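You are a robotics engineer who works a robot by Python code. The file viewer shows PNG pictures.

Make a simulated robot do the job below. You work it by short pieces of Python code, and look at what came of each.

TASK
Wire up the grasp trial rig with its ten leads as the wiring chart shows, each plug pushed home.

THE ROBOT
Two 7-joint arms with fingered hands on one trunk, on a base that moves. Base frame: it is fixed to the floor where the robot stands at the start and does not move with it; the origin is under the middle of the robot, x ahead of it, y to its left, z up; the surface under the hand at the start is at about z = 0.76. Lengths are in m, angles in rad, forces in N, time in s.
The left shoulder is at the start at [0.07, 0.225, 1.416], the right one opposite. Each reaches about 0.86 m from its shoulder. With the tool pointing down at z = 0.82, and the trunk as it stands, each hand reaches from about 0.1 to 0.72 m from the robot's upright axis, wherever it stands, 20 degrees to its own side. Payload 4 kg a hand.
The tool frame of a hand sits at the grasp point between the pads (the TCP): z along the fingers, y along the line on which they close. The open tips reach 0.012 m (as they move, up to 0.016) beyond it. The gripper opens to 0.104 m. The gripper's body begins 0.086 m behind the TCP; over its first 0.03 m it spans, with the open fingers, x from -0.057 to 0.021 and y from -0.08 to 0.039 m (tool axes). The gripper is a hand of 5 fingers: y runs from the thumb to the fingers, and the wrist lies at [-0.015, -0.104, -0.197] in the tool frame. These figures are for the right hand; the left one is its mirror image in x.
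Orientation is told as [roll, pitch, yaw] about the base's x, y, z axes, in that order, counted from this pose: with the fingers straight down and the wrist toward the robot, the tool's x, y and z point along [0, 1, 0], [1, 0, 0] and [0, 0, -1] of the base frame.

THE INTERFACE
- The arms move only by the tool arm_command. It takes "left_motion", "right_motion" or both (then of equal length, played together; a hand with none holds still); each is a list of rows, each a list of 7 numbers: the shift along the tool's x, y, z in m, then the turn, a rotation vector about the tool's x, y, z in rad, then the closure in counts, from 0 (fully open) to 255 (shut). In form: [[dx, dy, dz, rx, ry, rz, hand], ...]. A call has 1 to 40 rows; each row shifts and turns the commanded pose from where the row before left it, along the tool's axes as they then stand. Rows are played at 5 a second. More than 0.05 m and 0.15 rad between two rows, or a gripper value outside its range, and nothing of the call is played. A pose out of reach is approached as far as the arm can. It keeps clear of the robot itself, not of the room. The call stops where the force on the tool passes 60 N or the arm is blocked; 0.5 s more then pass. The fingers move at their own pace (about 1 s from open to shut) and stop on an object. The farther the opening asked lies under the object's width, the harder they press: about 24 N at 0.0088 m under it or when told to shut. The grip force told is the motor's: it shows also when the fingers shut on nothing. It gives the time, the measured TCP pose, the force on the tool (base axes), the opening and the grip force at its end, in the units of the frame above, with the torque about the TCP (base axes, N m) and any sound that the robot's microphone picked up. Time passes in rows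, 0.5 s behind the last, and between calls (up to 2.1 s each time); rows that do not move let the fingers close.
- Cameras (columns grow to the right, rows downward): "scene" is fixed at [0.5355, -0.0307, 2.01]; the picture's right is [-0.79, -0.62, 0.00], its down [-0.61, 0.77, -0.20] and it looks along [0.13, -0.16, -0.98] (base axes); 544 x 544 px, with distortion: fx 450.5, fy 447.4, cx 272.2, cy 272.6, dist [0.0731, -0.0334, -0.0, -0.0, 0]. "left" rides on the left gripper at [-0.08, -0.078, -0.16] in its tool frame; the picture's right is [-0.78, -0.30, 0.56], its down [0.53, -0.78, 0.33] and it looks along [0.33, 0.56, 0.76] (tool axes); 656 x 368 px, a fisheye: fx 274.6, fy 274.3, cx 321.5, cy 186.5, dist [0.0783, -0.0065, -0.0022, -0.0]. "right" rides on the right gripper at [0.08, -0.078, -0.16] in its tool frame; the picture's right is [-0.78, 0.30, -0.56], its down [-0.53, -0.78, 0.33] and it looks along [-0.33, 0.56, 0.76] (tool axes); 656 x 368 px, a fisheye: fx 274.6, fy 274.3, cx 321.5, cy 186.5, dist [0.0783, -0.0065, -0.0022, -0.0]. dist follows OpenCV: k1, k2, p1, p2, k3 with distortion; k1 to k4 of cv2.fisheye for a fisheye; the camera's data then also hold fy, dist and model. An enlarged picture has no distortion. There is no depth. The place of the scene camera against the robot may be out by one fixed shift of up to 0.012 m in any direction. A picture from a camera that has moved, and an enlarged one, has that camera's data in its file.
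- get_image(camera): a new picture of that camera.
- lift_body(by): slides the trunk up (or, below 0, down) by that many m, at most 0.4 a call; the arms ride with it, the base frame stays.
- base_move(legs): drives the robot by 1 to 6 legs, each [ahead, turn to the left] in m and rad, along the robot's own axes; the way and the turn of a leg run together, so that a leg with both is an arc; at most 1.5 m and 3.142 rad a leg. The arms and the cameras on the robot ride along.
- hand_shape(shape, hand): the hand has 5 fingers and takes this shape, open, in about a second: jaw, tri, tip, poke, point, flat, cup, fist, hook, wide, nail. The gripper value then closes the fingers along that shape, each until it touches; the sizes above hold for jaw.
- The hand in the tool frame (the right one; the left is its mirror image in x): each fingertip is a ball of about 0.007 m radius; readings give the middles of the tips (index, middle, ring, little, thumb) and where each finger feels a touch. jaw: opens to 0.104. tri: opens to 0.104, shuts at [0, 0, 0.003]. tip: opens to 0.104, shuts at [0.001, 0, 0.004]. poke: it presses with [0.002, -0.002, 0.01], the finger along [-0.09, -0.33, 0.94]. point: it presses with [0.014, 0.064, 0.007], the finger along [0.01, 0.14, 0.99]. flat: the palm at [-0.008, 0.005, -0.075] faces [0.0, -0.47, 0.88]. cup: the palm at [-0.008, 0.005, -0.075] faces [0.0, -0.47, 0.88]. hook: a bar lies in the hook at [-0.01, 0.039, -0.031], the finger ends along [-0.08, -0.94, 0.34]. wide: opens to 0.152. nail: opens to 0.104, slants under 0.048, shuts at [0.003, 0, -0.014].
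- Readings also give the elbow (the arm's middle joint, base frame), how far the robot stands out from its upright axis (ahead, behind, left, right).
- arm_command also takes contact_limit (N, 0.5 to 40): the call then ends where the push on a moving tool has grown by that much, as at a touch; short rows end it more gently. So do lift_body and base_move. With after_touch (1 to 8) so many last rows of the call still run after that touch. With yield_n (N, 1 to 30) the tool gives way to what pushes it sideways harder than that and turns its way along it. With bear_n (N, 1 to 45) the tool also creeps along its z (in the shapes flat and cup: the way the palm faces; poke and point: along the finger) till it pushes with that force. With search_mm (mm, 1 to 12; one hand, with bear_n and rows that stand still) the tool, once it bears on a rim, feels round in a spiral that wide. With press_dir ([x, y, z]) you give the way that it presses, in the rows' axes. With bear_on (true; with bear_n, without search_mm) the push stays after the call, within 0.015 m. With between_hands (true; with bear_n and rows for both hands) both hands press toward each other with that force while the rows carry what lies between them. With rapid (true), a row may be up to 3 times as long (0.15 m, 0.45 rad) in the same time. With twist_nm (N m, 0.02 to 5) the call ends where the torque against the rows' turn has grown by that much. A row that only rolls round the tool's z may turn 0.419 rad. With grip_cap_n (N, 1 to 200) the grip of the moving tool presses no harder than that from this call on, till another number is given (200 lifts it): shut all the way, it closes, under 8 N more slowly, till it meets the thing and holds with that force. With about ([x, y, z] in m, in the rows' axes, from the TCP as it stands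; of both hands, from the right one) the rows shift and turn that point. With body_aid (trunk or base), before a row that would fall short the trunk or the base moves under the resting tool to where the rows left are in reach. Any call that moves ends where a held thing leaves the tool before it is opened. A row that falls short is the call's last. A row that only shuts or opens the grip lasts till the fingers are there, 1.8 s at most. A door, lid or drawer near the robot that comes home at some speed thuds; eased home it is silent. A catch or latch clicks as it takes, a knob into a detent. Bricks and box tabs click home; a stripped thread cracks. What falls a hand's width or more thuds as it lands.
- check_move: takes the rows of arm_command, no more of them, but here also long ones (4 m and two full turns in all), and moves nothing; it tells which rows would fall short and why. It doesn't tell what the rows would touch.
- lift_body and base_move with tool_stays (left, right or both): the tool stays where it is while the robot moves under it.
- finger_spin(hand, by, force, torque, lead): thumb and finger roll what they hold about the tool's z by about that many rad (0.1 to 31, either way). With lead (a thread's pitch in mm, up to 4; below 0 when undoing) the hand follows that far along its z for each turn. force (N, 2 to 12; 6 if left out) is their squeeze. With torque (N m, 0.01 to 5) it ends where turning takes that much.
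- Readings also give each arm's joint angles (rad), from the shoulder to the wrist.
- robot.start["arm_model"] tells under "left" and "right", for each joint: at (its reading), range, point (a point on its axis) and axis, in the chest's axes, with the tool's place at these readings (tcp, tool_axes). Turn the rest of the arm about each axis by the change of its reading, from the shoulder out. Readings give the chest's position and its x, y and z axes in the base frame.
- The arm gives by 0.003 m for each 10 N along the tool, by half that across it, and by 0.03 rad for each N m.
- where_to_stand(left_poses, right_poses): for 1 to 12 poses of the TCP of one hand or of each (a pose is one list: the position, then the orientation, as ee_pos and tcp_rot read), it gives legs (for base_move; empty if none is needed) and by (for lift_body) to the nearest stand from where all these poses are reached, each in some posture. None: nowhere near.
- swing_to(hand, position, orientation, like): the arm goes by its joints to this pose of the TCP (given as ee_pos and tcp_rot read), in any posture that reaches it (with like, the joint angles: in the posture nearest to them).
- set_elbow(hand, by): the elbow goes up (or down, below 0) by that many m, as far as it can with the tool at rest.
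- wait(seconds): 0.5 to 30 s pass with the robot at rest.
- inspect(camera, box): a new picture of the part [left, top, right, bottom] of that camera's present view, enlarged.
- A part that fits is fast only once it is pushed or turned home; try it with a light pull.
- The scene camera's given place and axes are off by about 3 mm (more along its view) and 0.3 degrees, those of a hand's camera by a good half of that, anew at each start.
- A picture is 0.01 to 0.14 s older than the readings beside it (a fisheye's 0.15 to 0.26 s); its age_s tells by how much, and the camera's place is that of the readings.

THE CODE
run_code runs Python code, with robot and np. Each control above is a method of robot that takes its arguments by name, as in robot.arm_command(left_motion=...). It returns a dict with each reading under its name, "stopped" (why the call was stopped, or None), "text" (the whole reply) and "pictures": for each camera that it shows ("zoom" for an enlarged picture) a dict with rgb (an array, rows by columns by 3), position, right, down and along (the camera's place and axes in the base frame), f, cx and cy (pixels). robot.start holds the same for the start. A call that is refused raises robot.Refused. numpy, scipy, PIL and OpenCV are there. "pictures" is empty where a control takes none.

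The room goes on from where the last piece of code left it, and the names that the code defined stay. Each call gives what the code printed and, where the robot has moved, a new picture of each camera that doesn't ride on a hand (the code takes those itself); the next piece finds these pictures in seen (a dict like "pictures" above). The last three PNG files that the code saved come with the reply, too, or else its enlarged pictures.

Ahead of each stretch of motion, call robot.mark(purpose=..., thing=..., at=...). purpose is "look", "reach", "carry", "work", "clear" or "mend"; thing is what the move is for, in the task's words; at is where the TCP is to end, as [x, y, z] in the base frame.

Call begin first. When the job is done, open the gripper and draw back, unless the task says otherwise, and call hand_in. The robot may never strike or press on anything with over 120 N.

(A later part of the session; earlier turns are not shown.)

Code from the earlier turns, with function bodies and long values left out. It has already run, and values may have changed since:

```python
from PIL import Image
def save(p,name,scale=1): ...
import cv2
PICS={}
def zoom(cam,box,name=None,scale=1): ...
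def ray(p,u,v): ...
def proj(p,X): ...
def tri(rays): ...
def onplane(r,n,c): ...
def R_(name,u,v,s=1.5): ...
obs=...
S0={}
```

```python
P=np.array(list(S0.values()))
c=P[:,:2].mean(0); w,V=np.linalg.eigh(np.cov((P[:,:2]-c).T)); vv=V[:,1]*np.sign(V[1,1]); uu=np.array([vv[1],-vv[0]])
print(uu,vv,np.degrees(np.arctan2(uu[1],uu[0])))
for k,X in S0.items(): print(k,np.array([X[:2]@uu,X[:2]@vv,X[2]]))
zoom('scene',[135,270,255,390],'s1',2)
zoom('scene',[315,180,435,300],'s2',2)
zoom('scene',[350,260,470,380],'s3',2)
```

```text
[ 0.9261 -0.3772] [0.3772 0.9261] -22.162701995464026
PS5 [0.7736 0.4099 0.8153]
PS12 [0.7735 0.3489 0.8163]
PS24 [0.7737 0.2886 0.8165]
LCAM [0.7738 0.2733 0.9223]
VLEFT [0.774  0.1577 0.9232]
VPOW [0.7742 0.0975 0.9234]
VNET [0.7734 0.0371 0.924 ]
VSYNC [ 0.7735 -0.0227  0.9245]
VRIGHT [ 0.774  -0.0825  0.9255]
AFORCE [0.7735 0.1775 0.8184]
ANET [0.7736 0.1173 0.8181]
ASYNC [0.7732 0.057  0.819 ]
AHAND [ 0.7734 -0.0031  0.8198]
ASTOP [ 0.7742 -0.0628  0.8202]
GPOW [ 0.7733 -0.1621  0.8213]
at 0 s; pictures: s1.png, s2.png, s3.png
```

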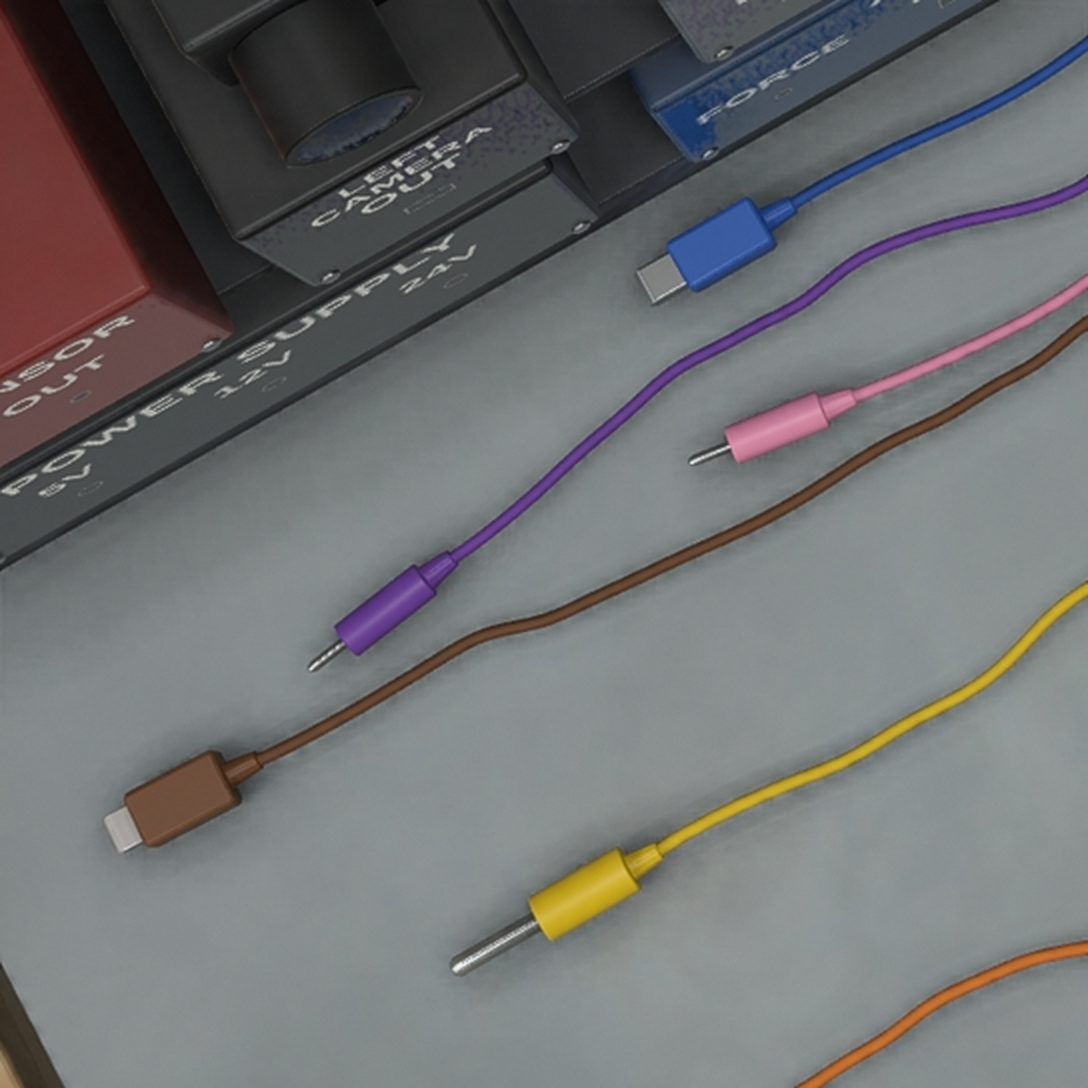

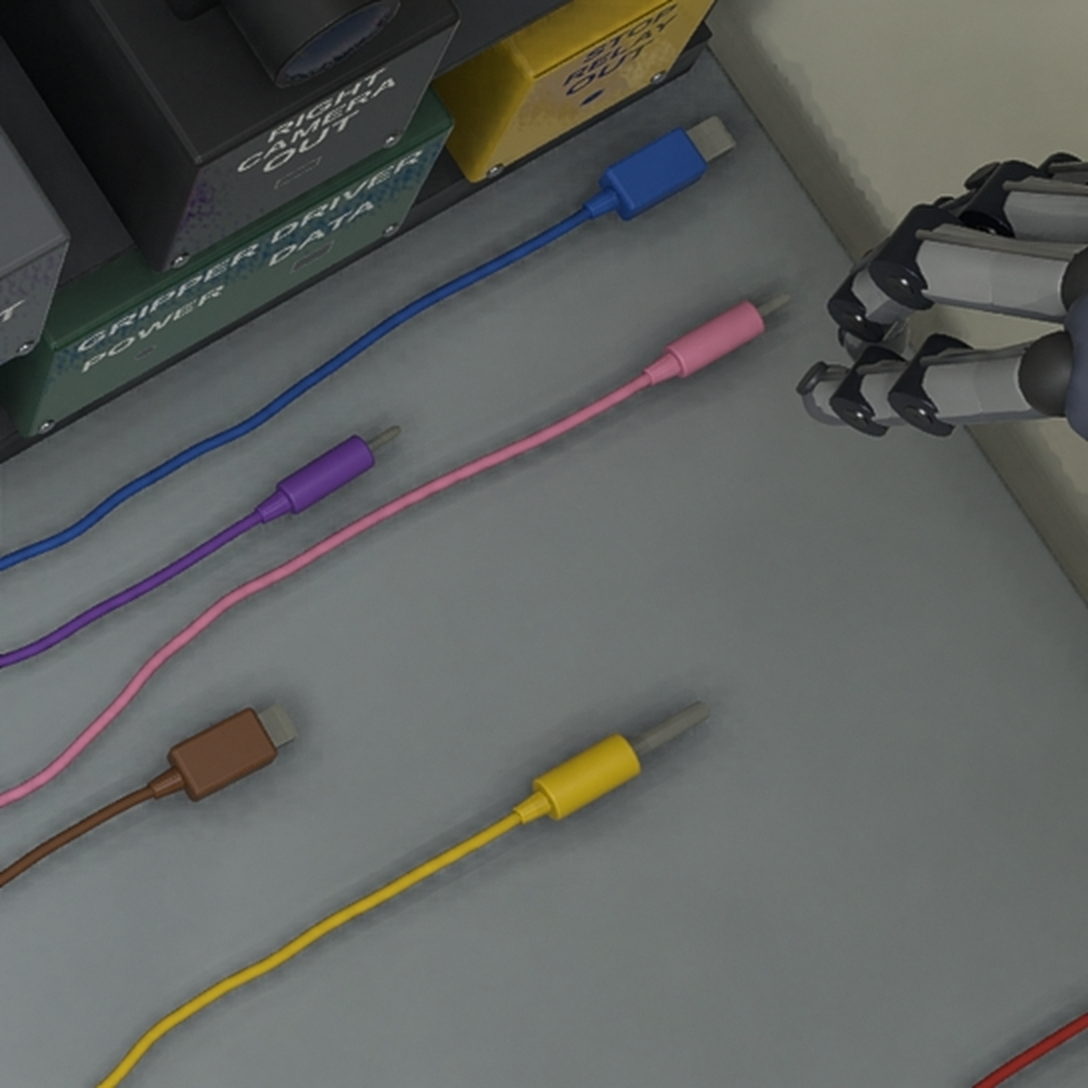

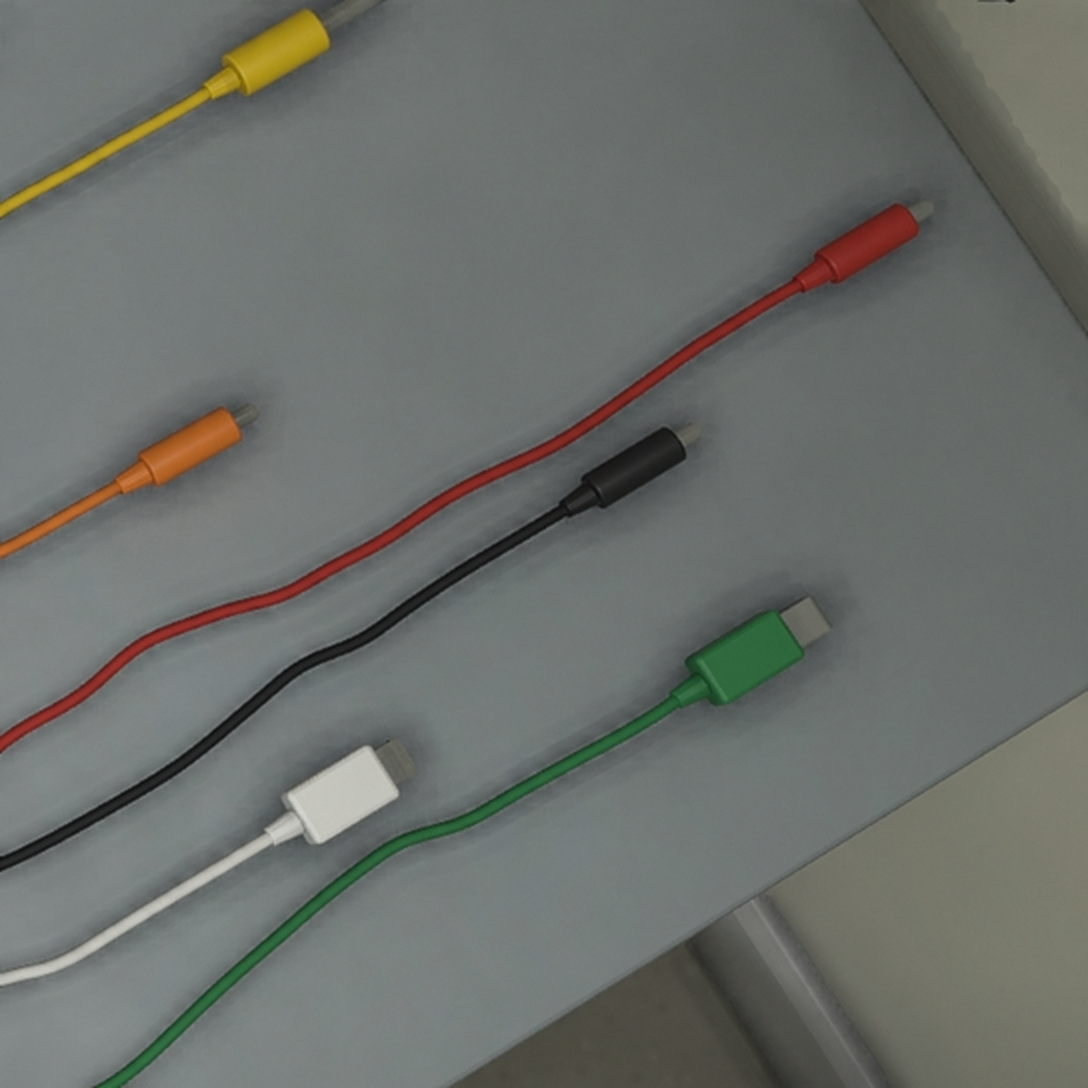

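```python
TH=np.arctan2(uu[1],uu[0])
U=np.array([np.cos(TH),np.sin(TH),0]);V=np.array([-np.sin(TH),np.cos(TH),0]);Z=np.array([0,0,1.])
RB=np.stack([U,V,Z],1)  # rig->base
def B(u,v=None,z=None):
    if v is None: return RB@np.asarray(u,float)
    return RB@np.array([u,v,z],float)
def G(X): return RB.T@np.asarray(X,float)
def ortho(pics,z,urange,vrange,res):
    us=np.arange(urange[1],urange[0],-res); vs=np.arange(vrange[1],vrange[0],-res)
    UU,VV=np.meshgrid(us,vs,indexing='ij')
    X=UU[...,None]*U+VV[...,None]*V+z*Z
    out=np.zeros(UU.shape+(3,),np.uint8); best=np.full(UU.shape,-1e9)
    for p in pics:
        uv=proj(p,X).astype(np.float32); h,w=p['rgb'].shape[:2]
        front=((X-np.array(p['position']))@np.array(p['along']))>0
        m=np.minimum(np.minimum(uv[...,0],w-1-uv[...,0]),np.minimum(uv[...,1],h-1-uv[...,1]))
        m=np.where(front,m,-1)
        im=cv2.remap(p['rgb'],uv[...,0],uv[...,1],cv2.INTER_CUBIC)
        sel=(m>0)&(m>best); out[sel]=im[sel]; best[sel]=m[sel]
    return out
def grid(img,urange,vrange,res,step=0.05):
    img=img.copy()
    for u in np.arange(np.ceil(urange[0]/step)*step,urange[1],step):
        y=int(round((urange[1]-u)/res)); cv2.line(img,(0,y),(12,y),(255,255,0),1); cv2.putText(img,'%.2f'%u,(14,y+4),0,0.4,(255,255,0),1)
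        for v in np.arange(np.ceil(vrange[0]/step)*step,vrange[1],step):
            x=int(round((vrange[1]-v)/res)); cv2.drawMarker(img,(x,y),(255,255,0),cv2.MARKER_CROSS,5,1)
    for v in np.arange(np.ceil(vrange[0]/step)*step,vrange[1],step):
        x=int(round((vrange[1]-v)/res)); cv2.putText(img,'%.2f'%v,(x-14,12),0,0.4,(255,255,0),1)
    return img
def scene_tiles(x0=100,x1=520,y0=150,y1=520,w=140,st=120):
    T=[]
    for y in range(y0,y1,st):
        for x in range(x0,x1,st):
            xx=min(x,544-w);yy=min(y,544-w)
            T.append(zoom('scene',[xx,yy,xx+w,yy+w]))
    return T
T0=scene_tiles()
ur,vr=(0.28,0.85),(-0.45,0.60)
o=ortho(T0,0.765,ur,vr,0.0007)
Image.fromarray(grid(o,ur,vr,0.0007)).save('o.png')
sc=robot.start['pictures']['scene']
ur2,vr2=(-0.4,1.0),(-0.8,1.0)
Image.fromarray(grid(ortho([sc],0.0,ur2,vr2,0.002),ur2,vr2,0.002,0.1)).save('o2.png')
```

```text
at 0 s; pictures: o.png, o2.png
```

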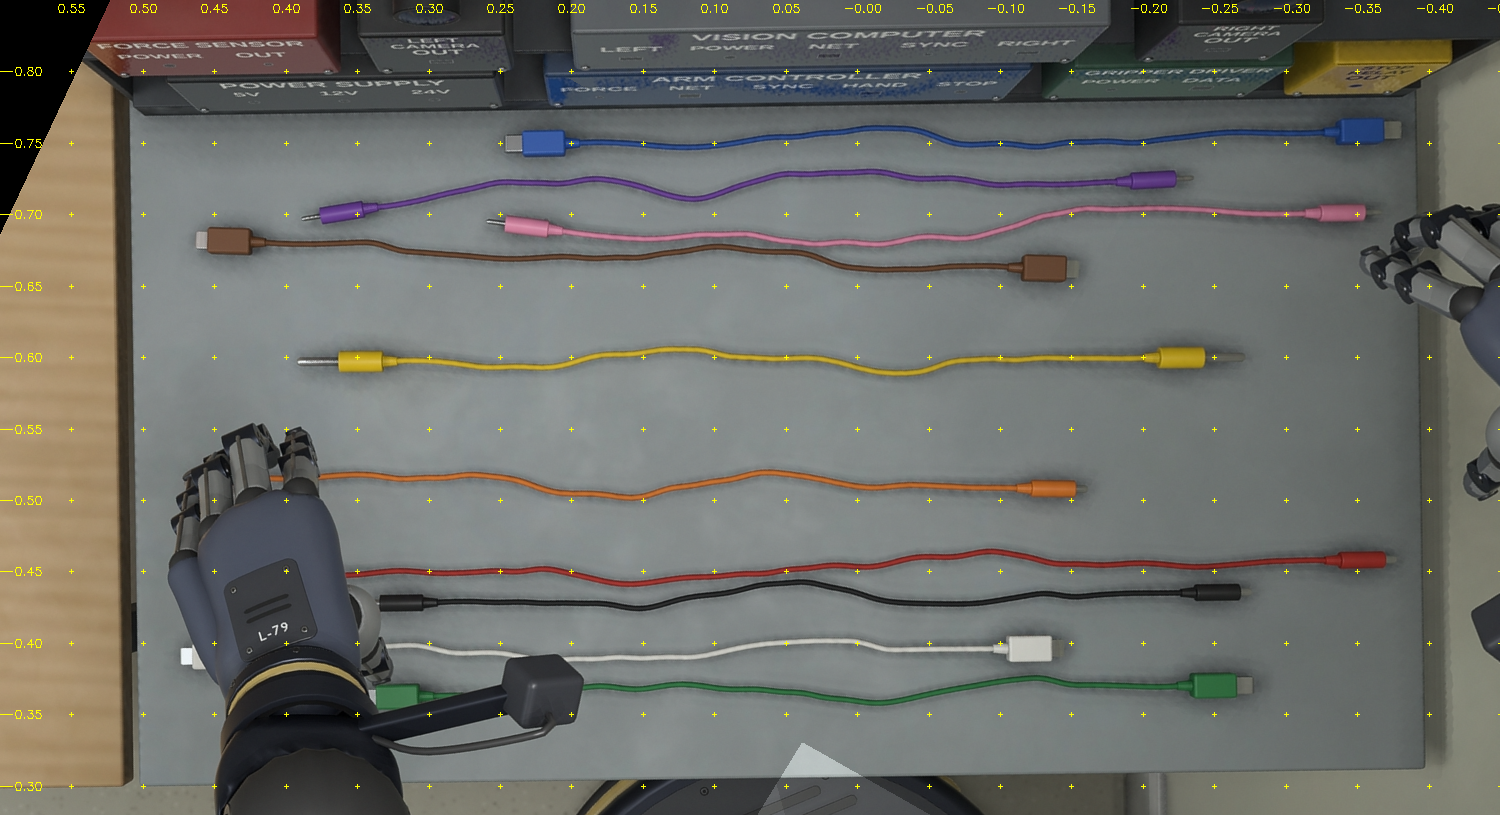

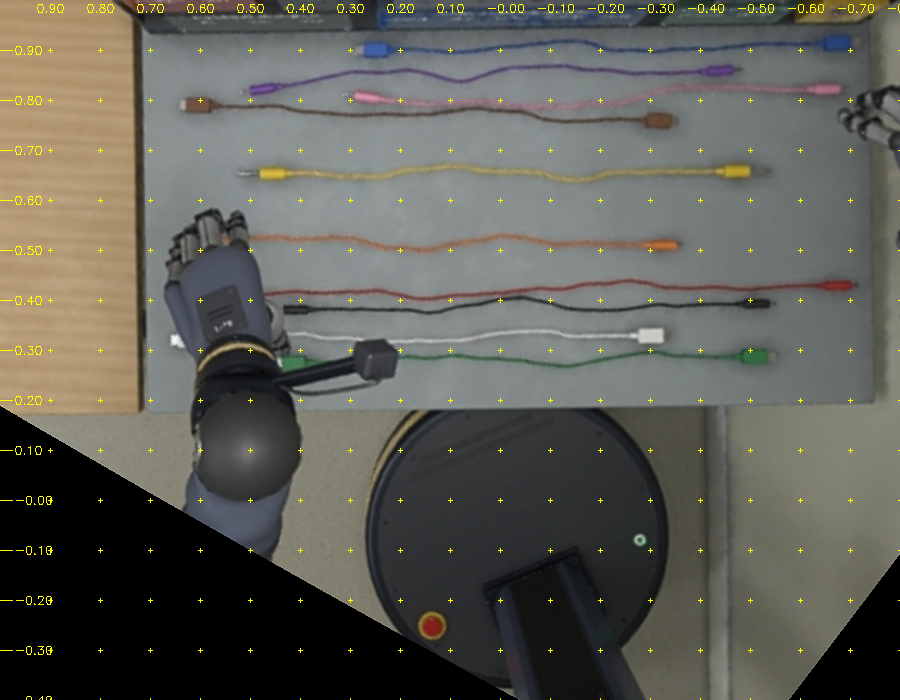

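```python
def montage(ims,name,cols=3,size=500):
    rows=(len(ims)+cols-1)//cols
    M=np.zeros((rows*size,cols*size,3),np.uint8)
    for i,im in enumerate(ims):
        M[(i//cols)*size:(i//cols+1)*size,(i%cols)*size:(i%cols+1)*size]=cv2.resize(im,(size,size),interpolation=cv2.INTER_CUBIC)
    Image.fromarray(M).save(name)
FULL={'scene':sc}
def full(cam):
    FULL[cam]=robot.get_image(camera=cam)['pictures'][cam]; return FULL[cam]
full('left');full('right')
def zat(cam,X,w=40,name=None):
    p=FULL[cam]; u,v=proj(p,X); H,W=p['rgb'].shape[:2]
    x0=int(np.clip(round(u-w/2),0,W-w)); y0=int(np.clip(round(v-w/2),0,H-w))
    q=zoom(cam,[x0,y0,x0+w,y0+w])
    if name: PICS[name]=q
    return q
ims=[zat('right',B(0.76,-0.34,0.765),40)['rgb'],zat('right',B(0.37,-0.24,0.765),40)['rgb'],zat('right',B(0.397,-0.11,0.765),40)['rgb'],
     zat('right',S0['VRIGHT'],30)['rgb'],zat('right',S0['VNET'],30)['rgb'],zat('right',S0['AHAND'],30)['rgb']]
montage(ims,'m.png')
zoom('scene',[290,350,544,544],'body',1.5)
```

```text
at 0 s; pictures: m.png, body.png
```

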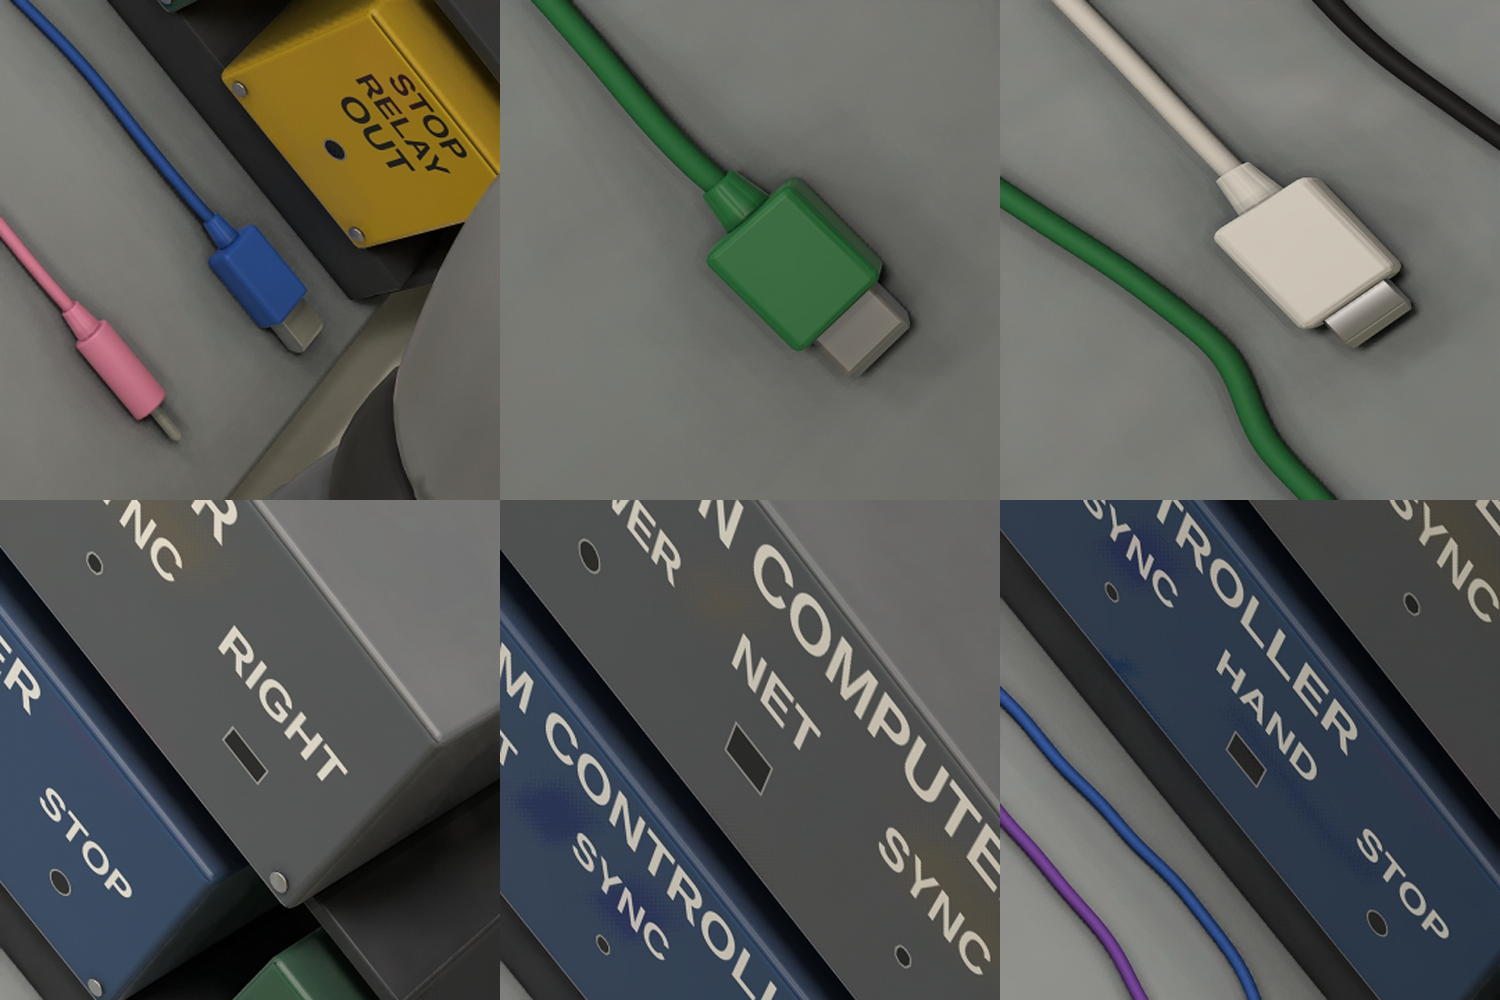

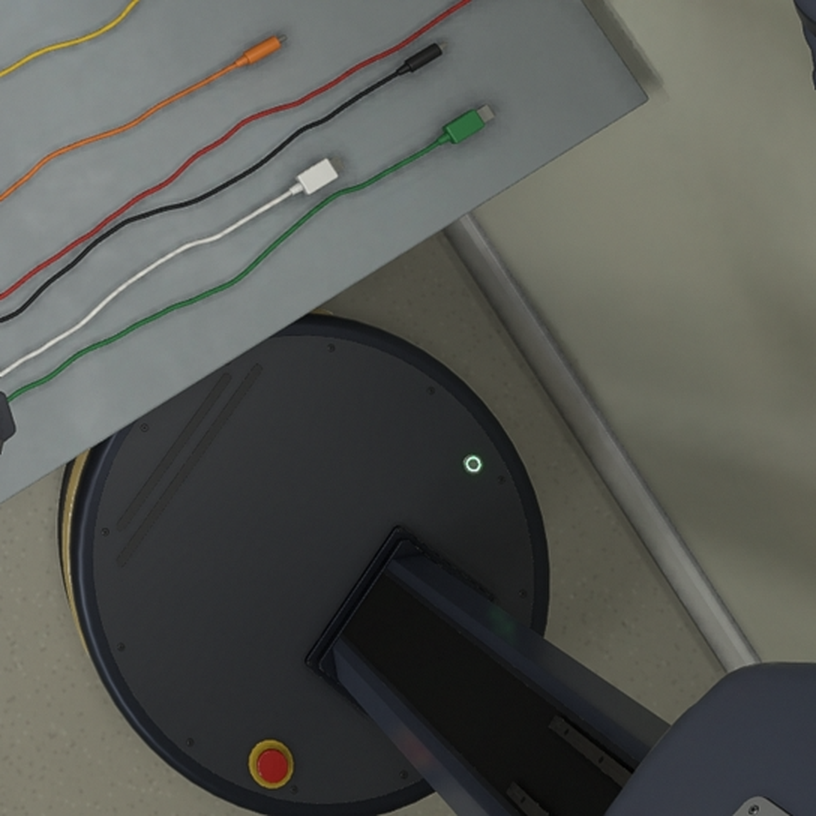

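```python
robot.mark(purpose='reach',thing='first lead plug (fingertip pinch)',at=[0.442,-0.423,1.14])
r=robot.hand_shape(shape='tip',hand='right'); LAST=r
print(r['text'])
full('right');full('left')
a=zat('scene',[0.43,-0.43,1.2],130)['rgb']
b=zoom('right',[220,80,500,360])['rgb']
montage([a,b],'m.png',2,750)
```

```text
time_s: 0.9
left_ee_pos: [0.5621, 0.1078, 1.1259]
left_tcp_rot: [-0.002, 0.0, 0.0]
left_force: [-0.5, 0.1, 0.0]
left_torque: [0.01, 0.02, 0.01]
left_grip_width: 0.1035
left_grip_force: 0.1
left_shape: jaw
left_fingertips: [[-0.0056, 0.0582, 0.0035], [0.0112, 0.0589, 0.0043], [0.0278, 0.0605, -0.0004], [0.043, 0.0571, -0.0193], [0.0005, -0.0592, 0.0022]]
left_joint angles: [0.548, 0.201, -0.504, 1.878, 0.127, -1.693, 0.541]
left_elbow: [0.2545, 0.2821, 1.1478]
right_ee_pos: [0.4419, -0.423, 1.1407]
right_tcp_rot: [0.0, 0.0, 0.001]
right_force: [0.7, -0.3, -0.2]
right_torque: [0.0, -0.02, 0.0]
right_grip_width: 0.1031
right_grip_force: 0.0
right_shape: tip
right_fingertips: [[0.0013, 0.0579, 0.0034], [-0.0084, -0.0025, -0.0419], [-0.0247, -0.008, -0.051], [-0.0365, -0.0094, -0.0551], [-0.001, -0.059, 0.0024]]
right_joint angles: [0.052, 0.525, 0.483, 2.115, 0.684, -1.684, -0.086]
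right_elbow: [0.1014, -0.4008, 1.1357]
trunk travel left (down, up): [-0.911, 0.029]
robot x, y, heading: [0.0056, 0.003, -0.003]
stands out: [0.638, 0.27, 0.349, 0.485]
chest position: [0.0011, -0.0003, 1.416]
chest axes: [[1.0, 0.0, -0.0001], [0.0, 1.0, 0.0001], [0.0001, -0.0001, 1.0]]
at 1 s; pictures: scene, m.png
```

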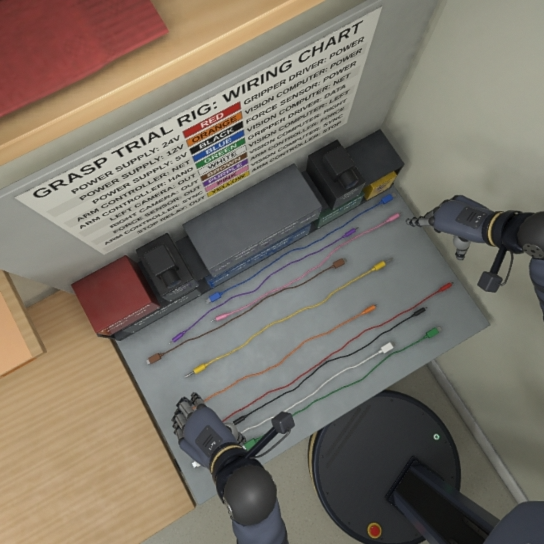

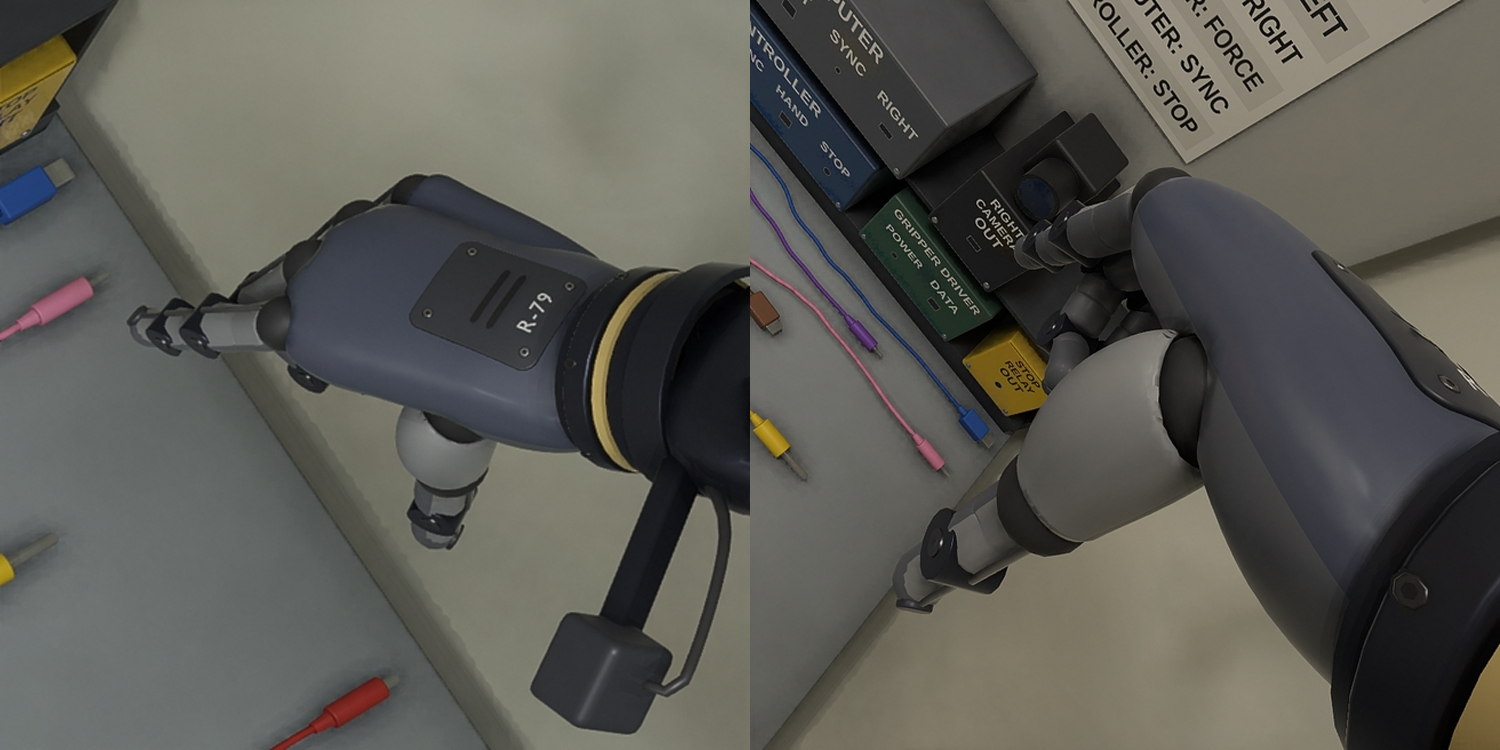

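```python
from scipy.spatial.transform import Rotation as Rot
from scipy.optimize import least_squares
AM=robot.start['arm_model']
R0=np.array([[0,1,0],[1,0,0],[0,0,-1.]]).T
def rpy2R(rpy): return Rot.from_euler('xyz',rpy).as_matrix()@R0
def R2rpy(R): return Rot.from_matrix(R@R0.T).as_euler('xyz')
def rod(a,t):
    K=np.array([[0,-a[2],a[1]],[a[2],0,-a[0]],[-a[1],a[0],0]]); return np.eye(3)+np.sin(t)*K+(1-np.cos(t))*K@K
MOD={h:dict(at=np.array(AM[h]['at']),pt=np.array(AM[h]['point']),ax=np.array([np.array(a)/np.linalg.norm(a) for a in AM[h]['axis']]),
            tcp=np.array(AM[h]['tcp']),R=np.array(AM[h]['tool_axes']).T,rng=np.array(AM[h]['range'])) for h in('left','right')}
def fk(h,q):
    m=MOD[h];R=np.eye(3);t=np.zeros(3);pts=[];axs=[]
    for i in range(7):
        pts.append(R@m['pt'][i]+t);axs.append(R@m['ax'][i])
        Ri=rod(m['ax'][i],q[i]-m['at'][i]);ti=m['pt'][i]-Ri@m['pt'][i]
        t=R@ti+t;R=R@Ri
    return R@m['tcp']+t,R@m['R'],np.array(pts),np.array(axs)
for h in MOD:
    p=MOD[h]['pt'];print(h,np.linalg.norm(p[3]-p[1]),np.linalg.norm(p[5]-p[3]),MOD[h]['R'].T@(p[5]-MOD[h]['tcp']))
# plug close-ups from three cameras
ims=[zat('left',B(0.75,0.22,0.765),40,'a1')['rgb'],zat('right',B(0.75,0.22,0.765),30,'a2')['rgb'],zat('scene',B(0.75,0.22,0.765),40,'a3')['rgb'],
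     zat('left',B(0.597,0.35,0.765),50,'a4')['rgb'],zat('right',B(0.597,0.35,0.765),30,'a5')['rgb'],zat('scene',B(0.597,0.35,0.765),40,'a6')['rgb']]
montage(ims,'m.png')
print([PICS['a%d'%i]['rgb'].shape for i in range(1,7)])
```

```text
left 0.33060881718429713 0.3106509616917353 [ 0.015  -0.1044 -0.1972]
right 0.3306037053633852 0.3106174013155091 [-0.015  -0.1045 -0.1972]
[(656, 656, 3), (656, 656, 3), (544, 544, 3), (656, 656, 3), (656, 656, 3), (544, 544, 3)]
at 1 s; pictures: m.png
```

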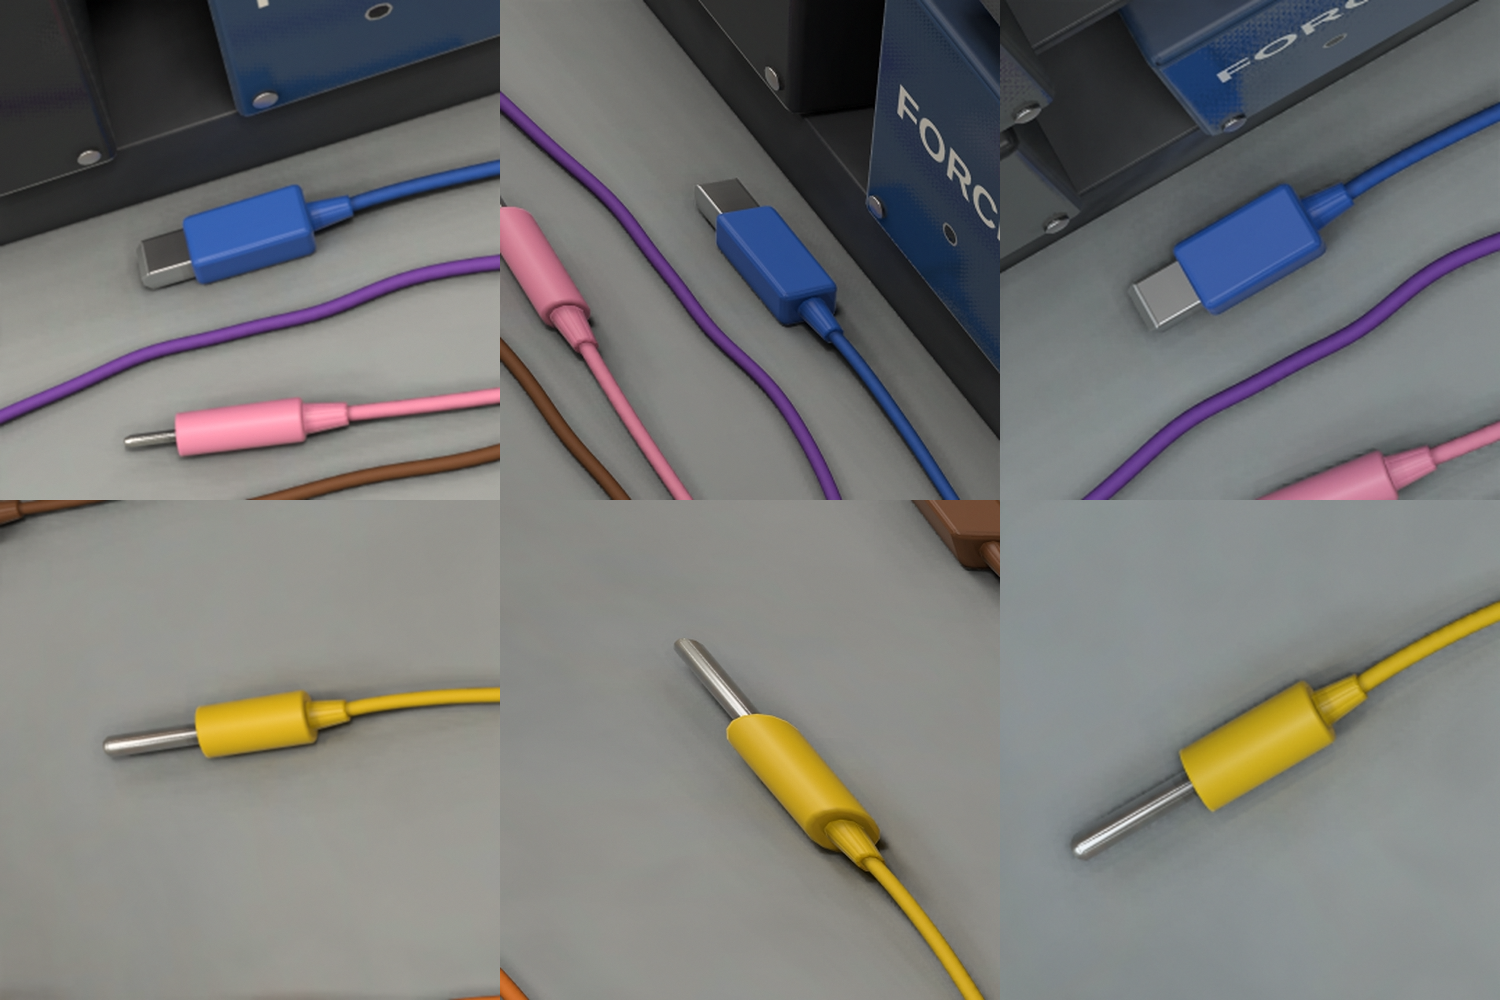

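```python
def M_(name,u,v,size=500):
    p=PICS[name]; s=p['rgb'].shape[0]/size
    return ray(p,(u%size+0.5)*s-0.5,(v%size+0.5)*s-0.5)
for lab,o in {'pinkrel':[('a1',349,415),('a2',588,346),('a3',1435,459)],'bluerel':[('a1',352,207),('a2',833,334),('a3',1349,195)],
   'yelrel':[('a4',347,709),('a5',873,861),('a6',1362,688)],'yeltip':[('a4',105,747),('a5',678,640),('a6',1074,853)],
   'screwA':[('a1',264,99),('a2',876,207),('a3',1231,122)],'screwP':[('a1',89,157),('a2',772,78),('a3',1056,224)]}.items():
    X,e=tri([M_(*a) for a in o[:2]]); rs=M_(*o[2]); Xs=onplane(rs,Z,X[2])
    print(lab,G(X),np.round(e,4),'scene-hand',G(Xs-X))
SK={k:G(v) for k,v in S0.items()}
SK['FPOW']=G(onplane(R_('l1',258,685),U,0.7737));SK['FOUT']=G(onplane(R_('l1',407,623),U,0.7737))
SK['RCAM']=G(onplane(R_('r3',511,258),U,0.7737));SK['GDATA']=G(onplane(R_('r3',376,462),U,0.7737));SK['SOUT']=G(onplane(R_('r3',594,735),U,0.7737))
for k in ['FPOW','FOUT','RCAM','GDATA','SOUT']: print(k,SK[k])
def rect_panel(p,c,half=0.016,res=0.0001):
    a=np.arange(half,-half-res/2,-res); ZZ,VV=np.meshgrid(c[2]+a,c[1]+a,indexing='ij')
    X=c[0]*U+VV[...,None]*V+ZZ[...,None]*Z
    uv=proj(p,X).astype(np.float32)
    return cv2.remap(p['rgb'],uv[...,0],uv[...,1],cv2.INTER_CUBIC)
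def visible(cam,X,m=8):
    p=FULL[cam];u,v=proj(p,X);H,W=p['rgb'].shape[:2]
    d=X-p['position']; return m<u<W-m and m<v<H-m and d@p['along']/np.linalg.norm(d)>0.42
CAL={}
full('scene')
for cam in ['left','right','scene']:
    ims=[]
    for k,c in SK.items():
        if visible(cam,B(c)):
            q=zat(cam,B(c),40); CAL[cam,k]=q; im=rect_panel(q,c)
            im=np.clip(im.astype(float)*1.5,0,255).astype(np.uint8)
        else: im=np.zeros((321,321,3),np.uint8)
        cv2.putText(im,k,(5,300),0,1,(255,255,0),2); ims.append(im)
    montage(ims,'cal_%s.png'%cam,7,200)
```

```text
pinkrel [0.6924 0.2039 0.7641] [0.0008 0.0008] scene-hand [-0.005  0.002  0.   ]
bluerel [0.7527 0.1916 0.7657] [0.0012 0.0012] scene-hand [-0.0037  0.0027  0.    ]
yelrel [0.6034 0.3208 0.7643] [0.0007 0.0007] scene-hand [-0.0068  0.0013  0.    ]
yeltip [0.6024 0.3905 0.7652] [0.0013 0.0013] scene-hand [-0.0061  0.0017 -0.    ]
screwA [0.7736 0.2057 0.7962] [0.0018 0.0018] scene-hand [-0.0034  0.003   0.    ]
screwP [0.7731 0.2498 0.7962] [0.0016 0.0016] scene-hand [-0.0039  0.0029  0.    ]
FPOW [0.7737 0.4395 0.9237]
FOUT [0.7737 0.3791 0.9244]
RCAM [ 0.7737 -0.1969  0.9236]
GDATA [ 0.7737 -0.2219  0.8196]
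SOUT [ 0.7737 -0.323   0.8204]
at 1 s; pictures: cal_left.png, cal_right.png, cal_scene.png
```

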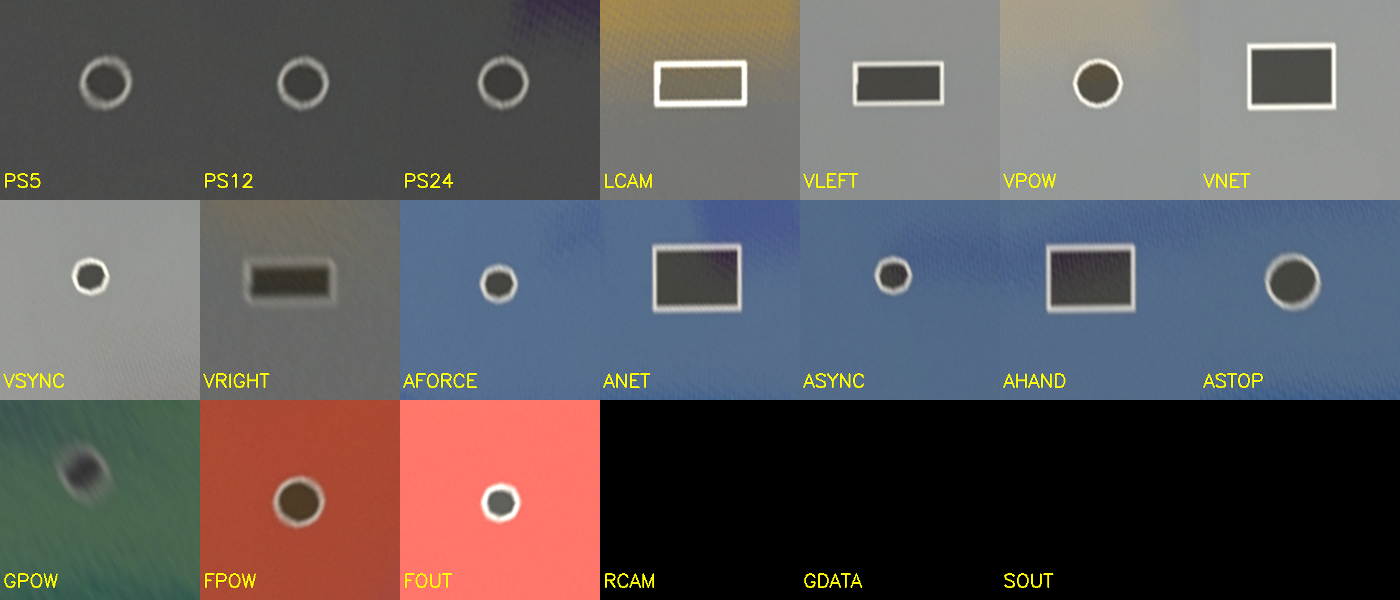

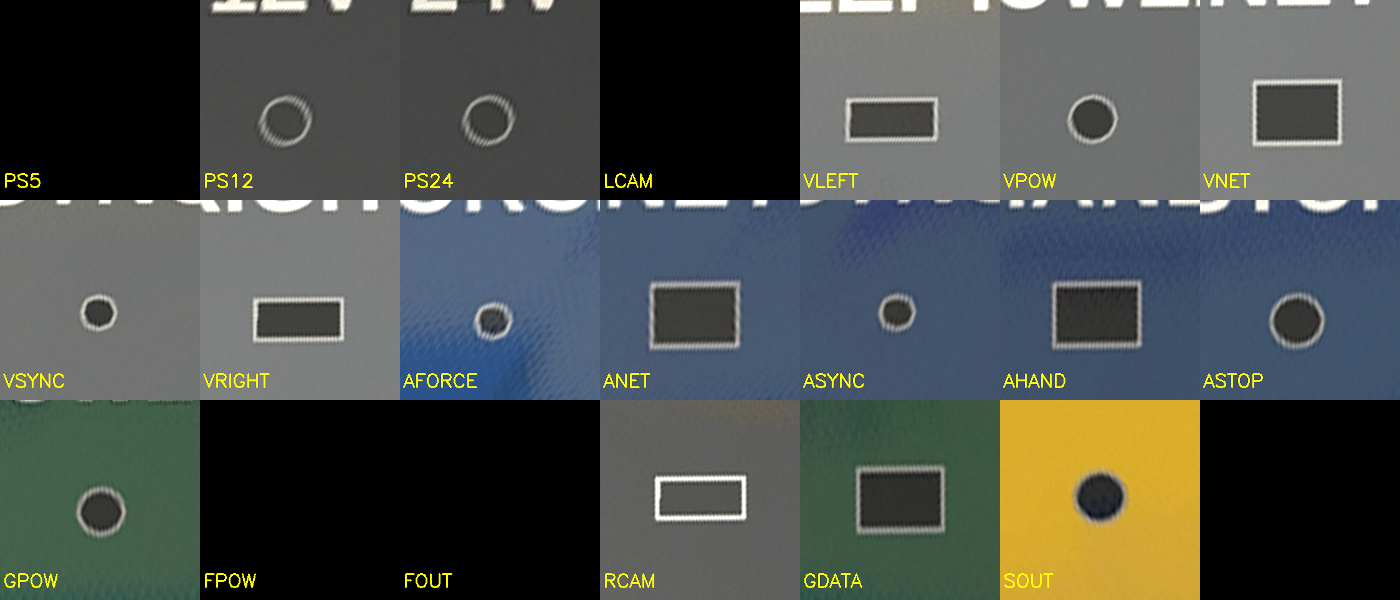

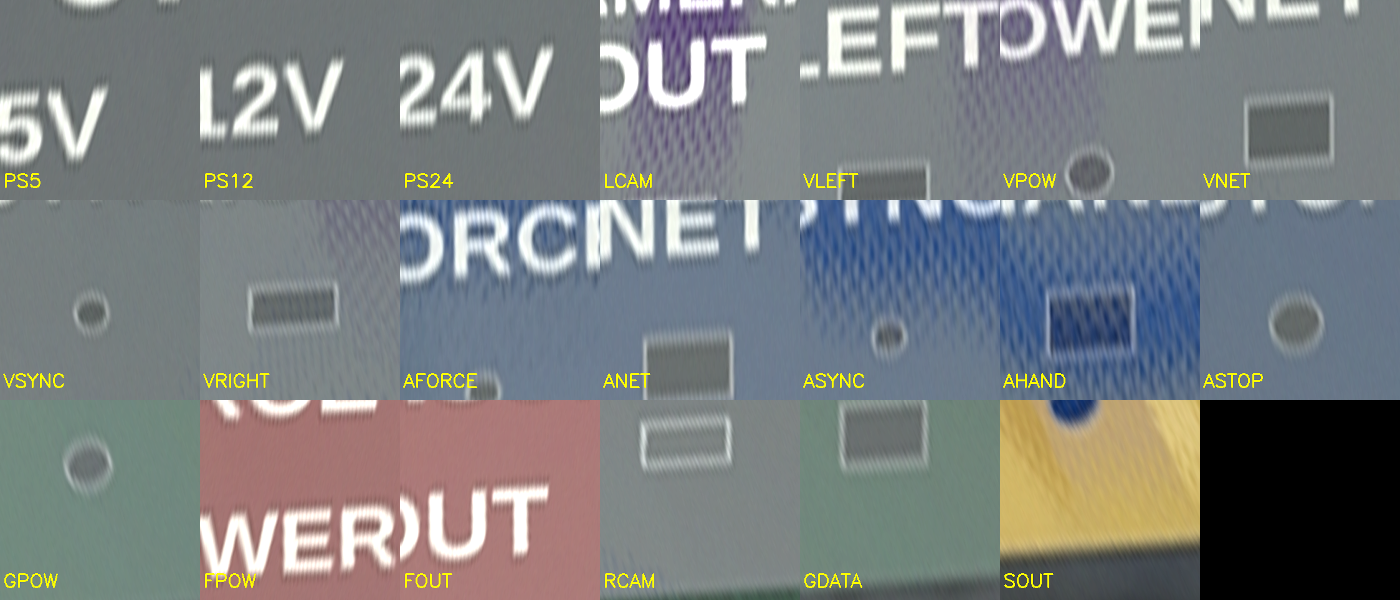

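```python
KIND={k:'barrel' for k in ['PS5','PS12','PS24','VPOW','GPOW','FPOW']}
KIND.update({k:'jack' for k in ['VSYNC','ASYNC','AFORCE','FOUT']});KIND.update({k:'big' for k in ['ASTOP','SOUT']})
KIND.update({k:'rj' for k in ['VNET','ANET','AHAND','GDATA']});KIND.update({k:'hdmi' for k in ['LCAM','RCAM','VLEFT','VRIGHT']})
OUT={'barrel':(7.9,),'jack':(5.9,),'big':(8.75,),'rj':(14.1,10.7),'hdmi':(14.6,7.1)}
def templ(kind,n=181):
    a=(np.arange(n)-n//2)*0.1; Y,X=np.meshgrid(a,a,indexing='ij'); s=OUT[kind]
    d=np.hypot(X,Y)-s[0]/2 if len(s)==1 else np.maximum(abs(X)-s[0]/2,abs(Y)-s[1]/2)
    d=d+0.4
    t=np.exp(-(d/0.45)**2); w=np.exp(-(d/1.2)**2); t=t-w*t.sum()/w.sum()
    return t.astype(np.float32)
TPL={k:templ(k) for k in OUT}
def find_socket(p,k,c,half=0.016):
    im=rect_panel(p,c,half).astype(np.float32); g=im.min(2)*0.6+im.mean(2)*0.4
    res=cv2.matchTemplate(g,TPL[KIND[k]],cv2.TM_CCORR); res=cv2.GaussianBlur(res,(0,0),1.0)
    iy,ix=np.unravel_index(res.argmax(),res.shape); n=res.shape[0]
    sub=lambda a,b,c_:0.5*(a-c_)/(a-2*b+c_)
    if not(0<iy<n-1 and 0<ix<n-1): return None,0
    fy=iy+sub(*res[iy-1:iy+2,ix]);fx=ix+sub(*res[iy,ix-1:ix+2])
    X=np.array([c[0],c[1]-(fx-n//2)*1e-4,c[2]-(fy-n//2)*1e-4])
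    return X,res.max()/np.abs(TPL[KIND[k]]).sum()
OBS=[]
for (cam,k),p in CAL.items():
    c=SK[k].copy()
    if cam=='scene': c[2]+=np.interp(c[1],[-0.32,-0.16,0,0.16,0.41],[0.016,0.005,-0.004,-0.014,-0.024])
    X,s=find_socket(p,k,c)
    print(cam,k,None if X is None else np.round((X-SK[k])*1000,1),round(s,1),end=' | ')
    if X is not None and s>2 and not(cam=='left' and k=='GPOW'):
        OBS.append(dict(cam=cam,k=k,p={a:p[a] for a in p if a!='rgb'},uv=proj(p,B(X)),view=cam+'0'))
```

```text
left PS5 [ 0.  -0.9  2.8] 20.3 | left PS12 [ 0.  -0.5  2.7] 22.7 | left PS24 [ 0.  -0.5  2.8] 23.6 | left LCAM [ 0.  -0.1  2.6] 50.6 | left VLEFT [0.  0.2 2.6] 28.5 | left VPOW [0.  0.3 2.7] 29.2 | left VNET [0.  1.3 3.8] 32.4 | left VSYNC [0.  1.5 3.8] 27.8 | left VRIGHT [0.  1.6 2.9] 8.0 | left AFORCE [0.  0.2 2.6] 28.1 | left ANET [0.  0.5 3.5] 29.2 | left ASYNC [0.  1.1 3.9] 28.6 | left AHAND [0.  1.5 3.5] 29.3 | left ASTOP [0.  1.1 2.9] 25.4 | left GPOW [0.  2.6 4.4] 5.7 | left FPOW [ 0.   0.2 -0.3] 23.7 | left FOUT [ 0.  -0.1 -0.5] 37.7 | right PS12 [ 0.   2.3 -3.4] 20.0 | right PS24 [ 0.   1.9 -3.3] 20.3 | right VLEFT [ 0.   1.3 -3.2] 24.6 | right VPOW [ 0.   1.2 -3.1] 21.3 | right VNET [ 0.   0.4 -2. ] 26.8 | right VSYNC [ 0.   0.2 -2.1] 22.8 | right VRIGHT [ 0.   0.2 -3.2] 27.6 | right AFORCE [ 0.   1.1 -3.4] 26.2 | right ANET [ 0.   0.8 -2.5] 23.3 | right ASYNC [ 0.   0.4 -2. ] 22.4 | right AHAND [ 0.   0.5 -2.4] 23.8 | right ASTOP [ 0.   0.5 -3.4] 22.8 | right GPOW [ 0.  -0.2 -1.9] 23.1 | right RCAM [ 0.  -0.1  0.3] 49.7 | right GDATA [ 0.  -0.1  0.1] 23.5 | right SOUT [ 0.  -0.   0.5] 13.8 | scene PS5 [  0.    1.  -29.4] 1.7 | scene PS12 [  0.    6.3 -24.4] 8.6 | scene PS24 [  0.    4.6 -22.3] 8.6 | scene LCAM [  0.    4.9 -19.9] 10.2 | scene VLEFT [  0.    2.6 -14.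 ] 6.7 | scene VPOW [  0.    1.7 -11.8] 7.8 | scene VNET [ 0.   1.8 -4.9] 8.0 | scene VSYNC [ 0.   1.4 -2.1] 7.6 | scene VRIGHT [ 0.   1.1 -1.2] 7.8 | scene AFORCE [  0.    2.7 -14.9] 8.0 | scene ANET [  0.    1.9 -11.1] 7.1 | scene ASYNC [ 0.   1.7 -5.9] 8.2 | scene AHAND [ 0.   1.6 -3.6] 9.9 | scene ASTOP [ 0.   0.6 -3.8] 7.2 | scene GPOW [0.  1.9 5.6] 8.0 | scene FPOW None 0 | scene FOUT None 0 | scene RCAM [0.  2.2 9.2] 11.6 | scene GDATA [ 0.   2.6 10.7] 8.2 | scene SOUT [ 0.   4.3 16. ] 5.9 |
at 1 s; pictures: none, as the robot has not moved
```

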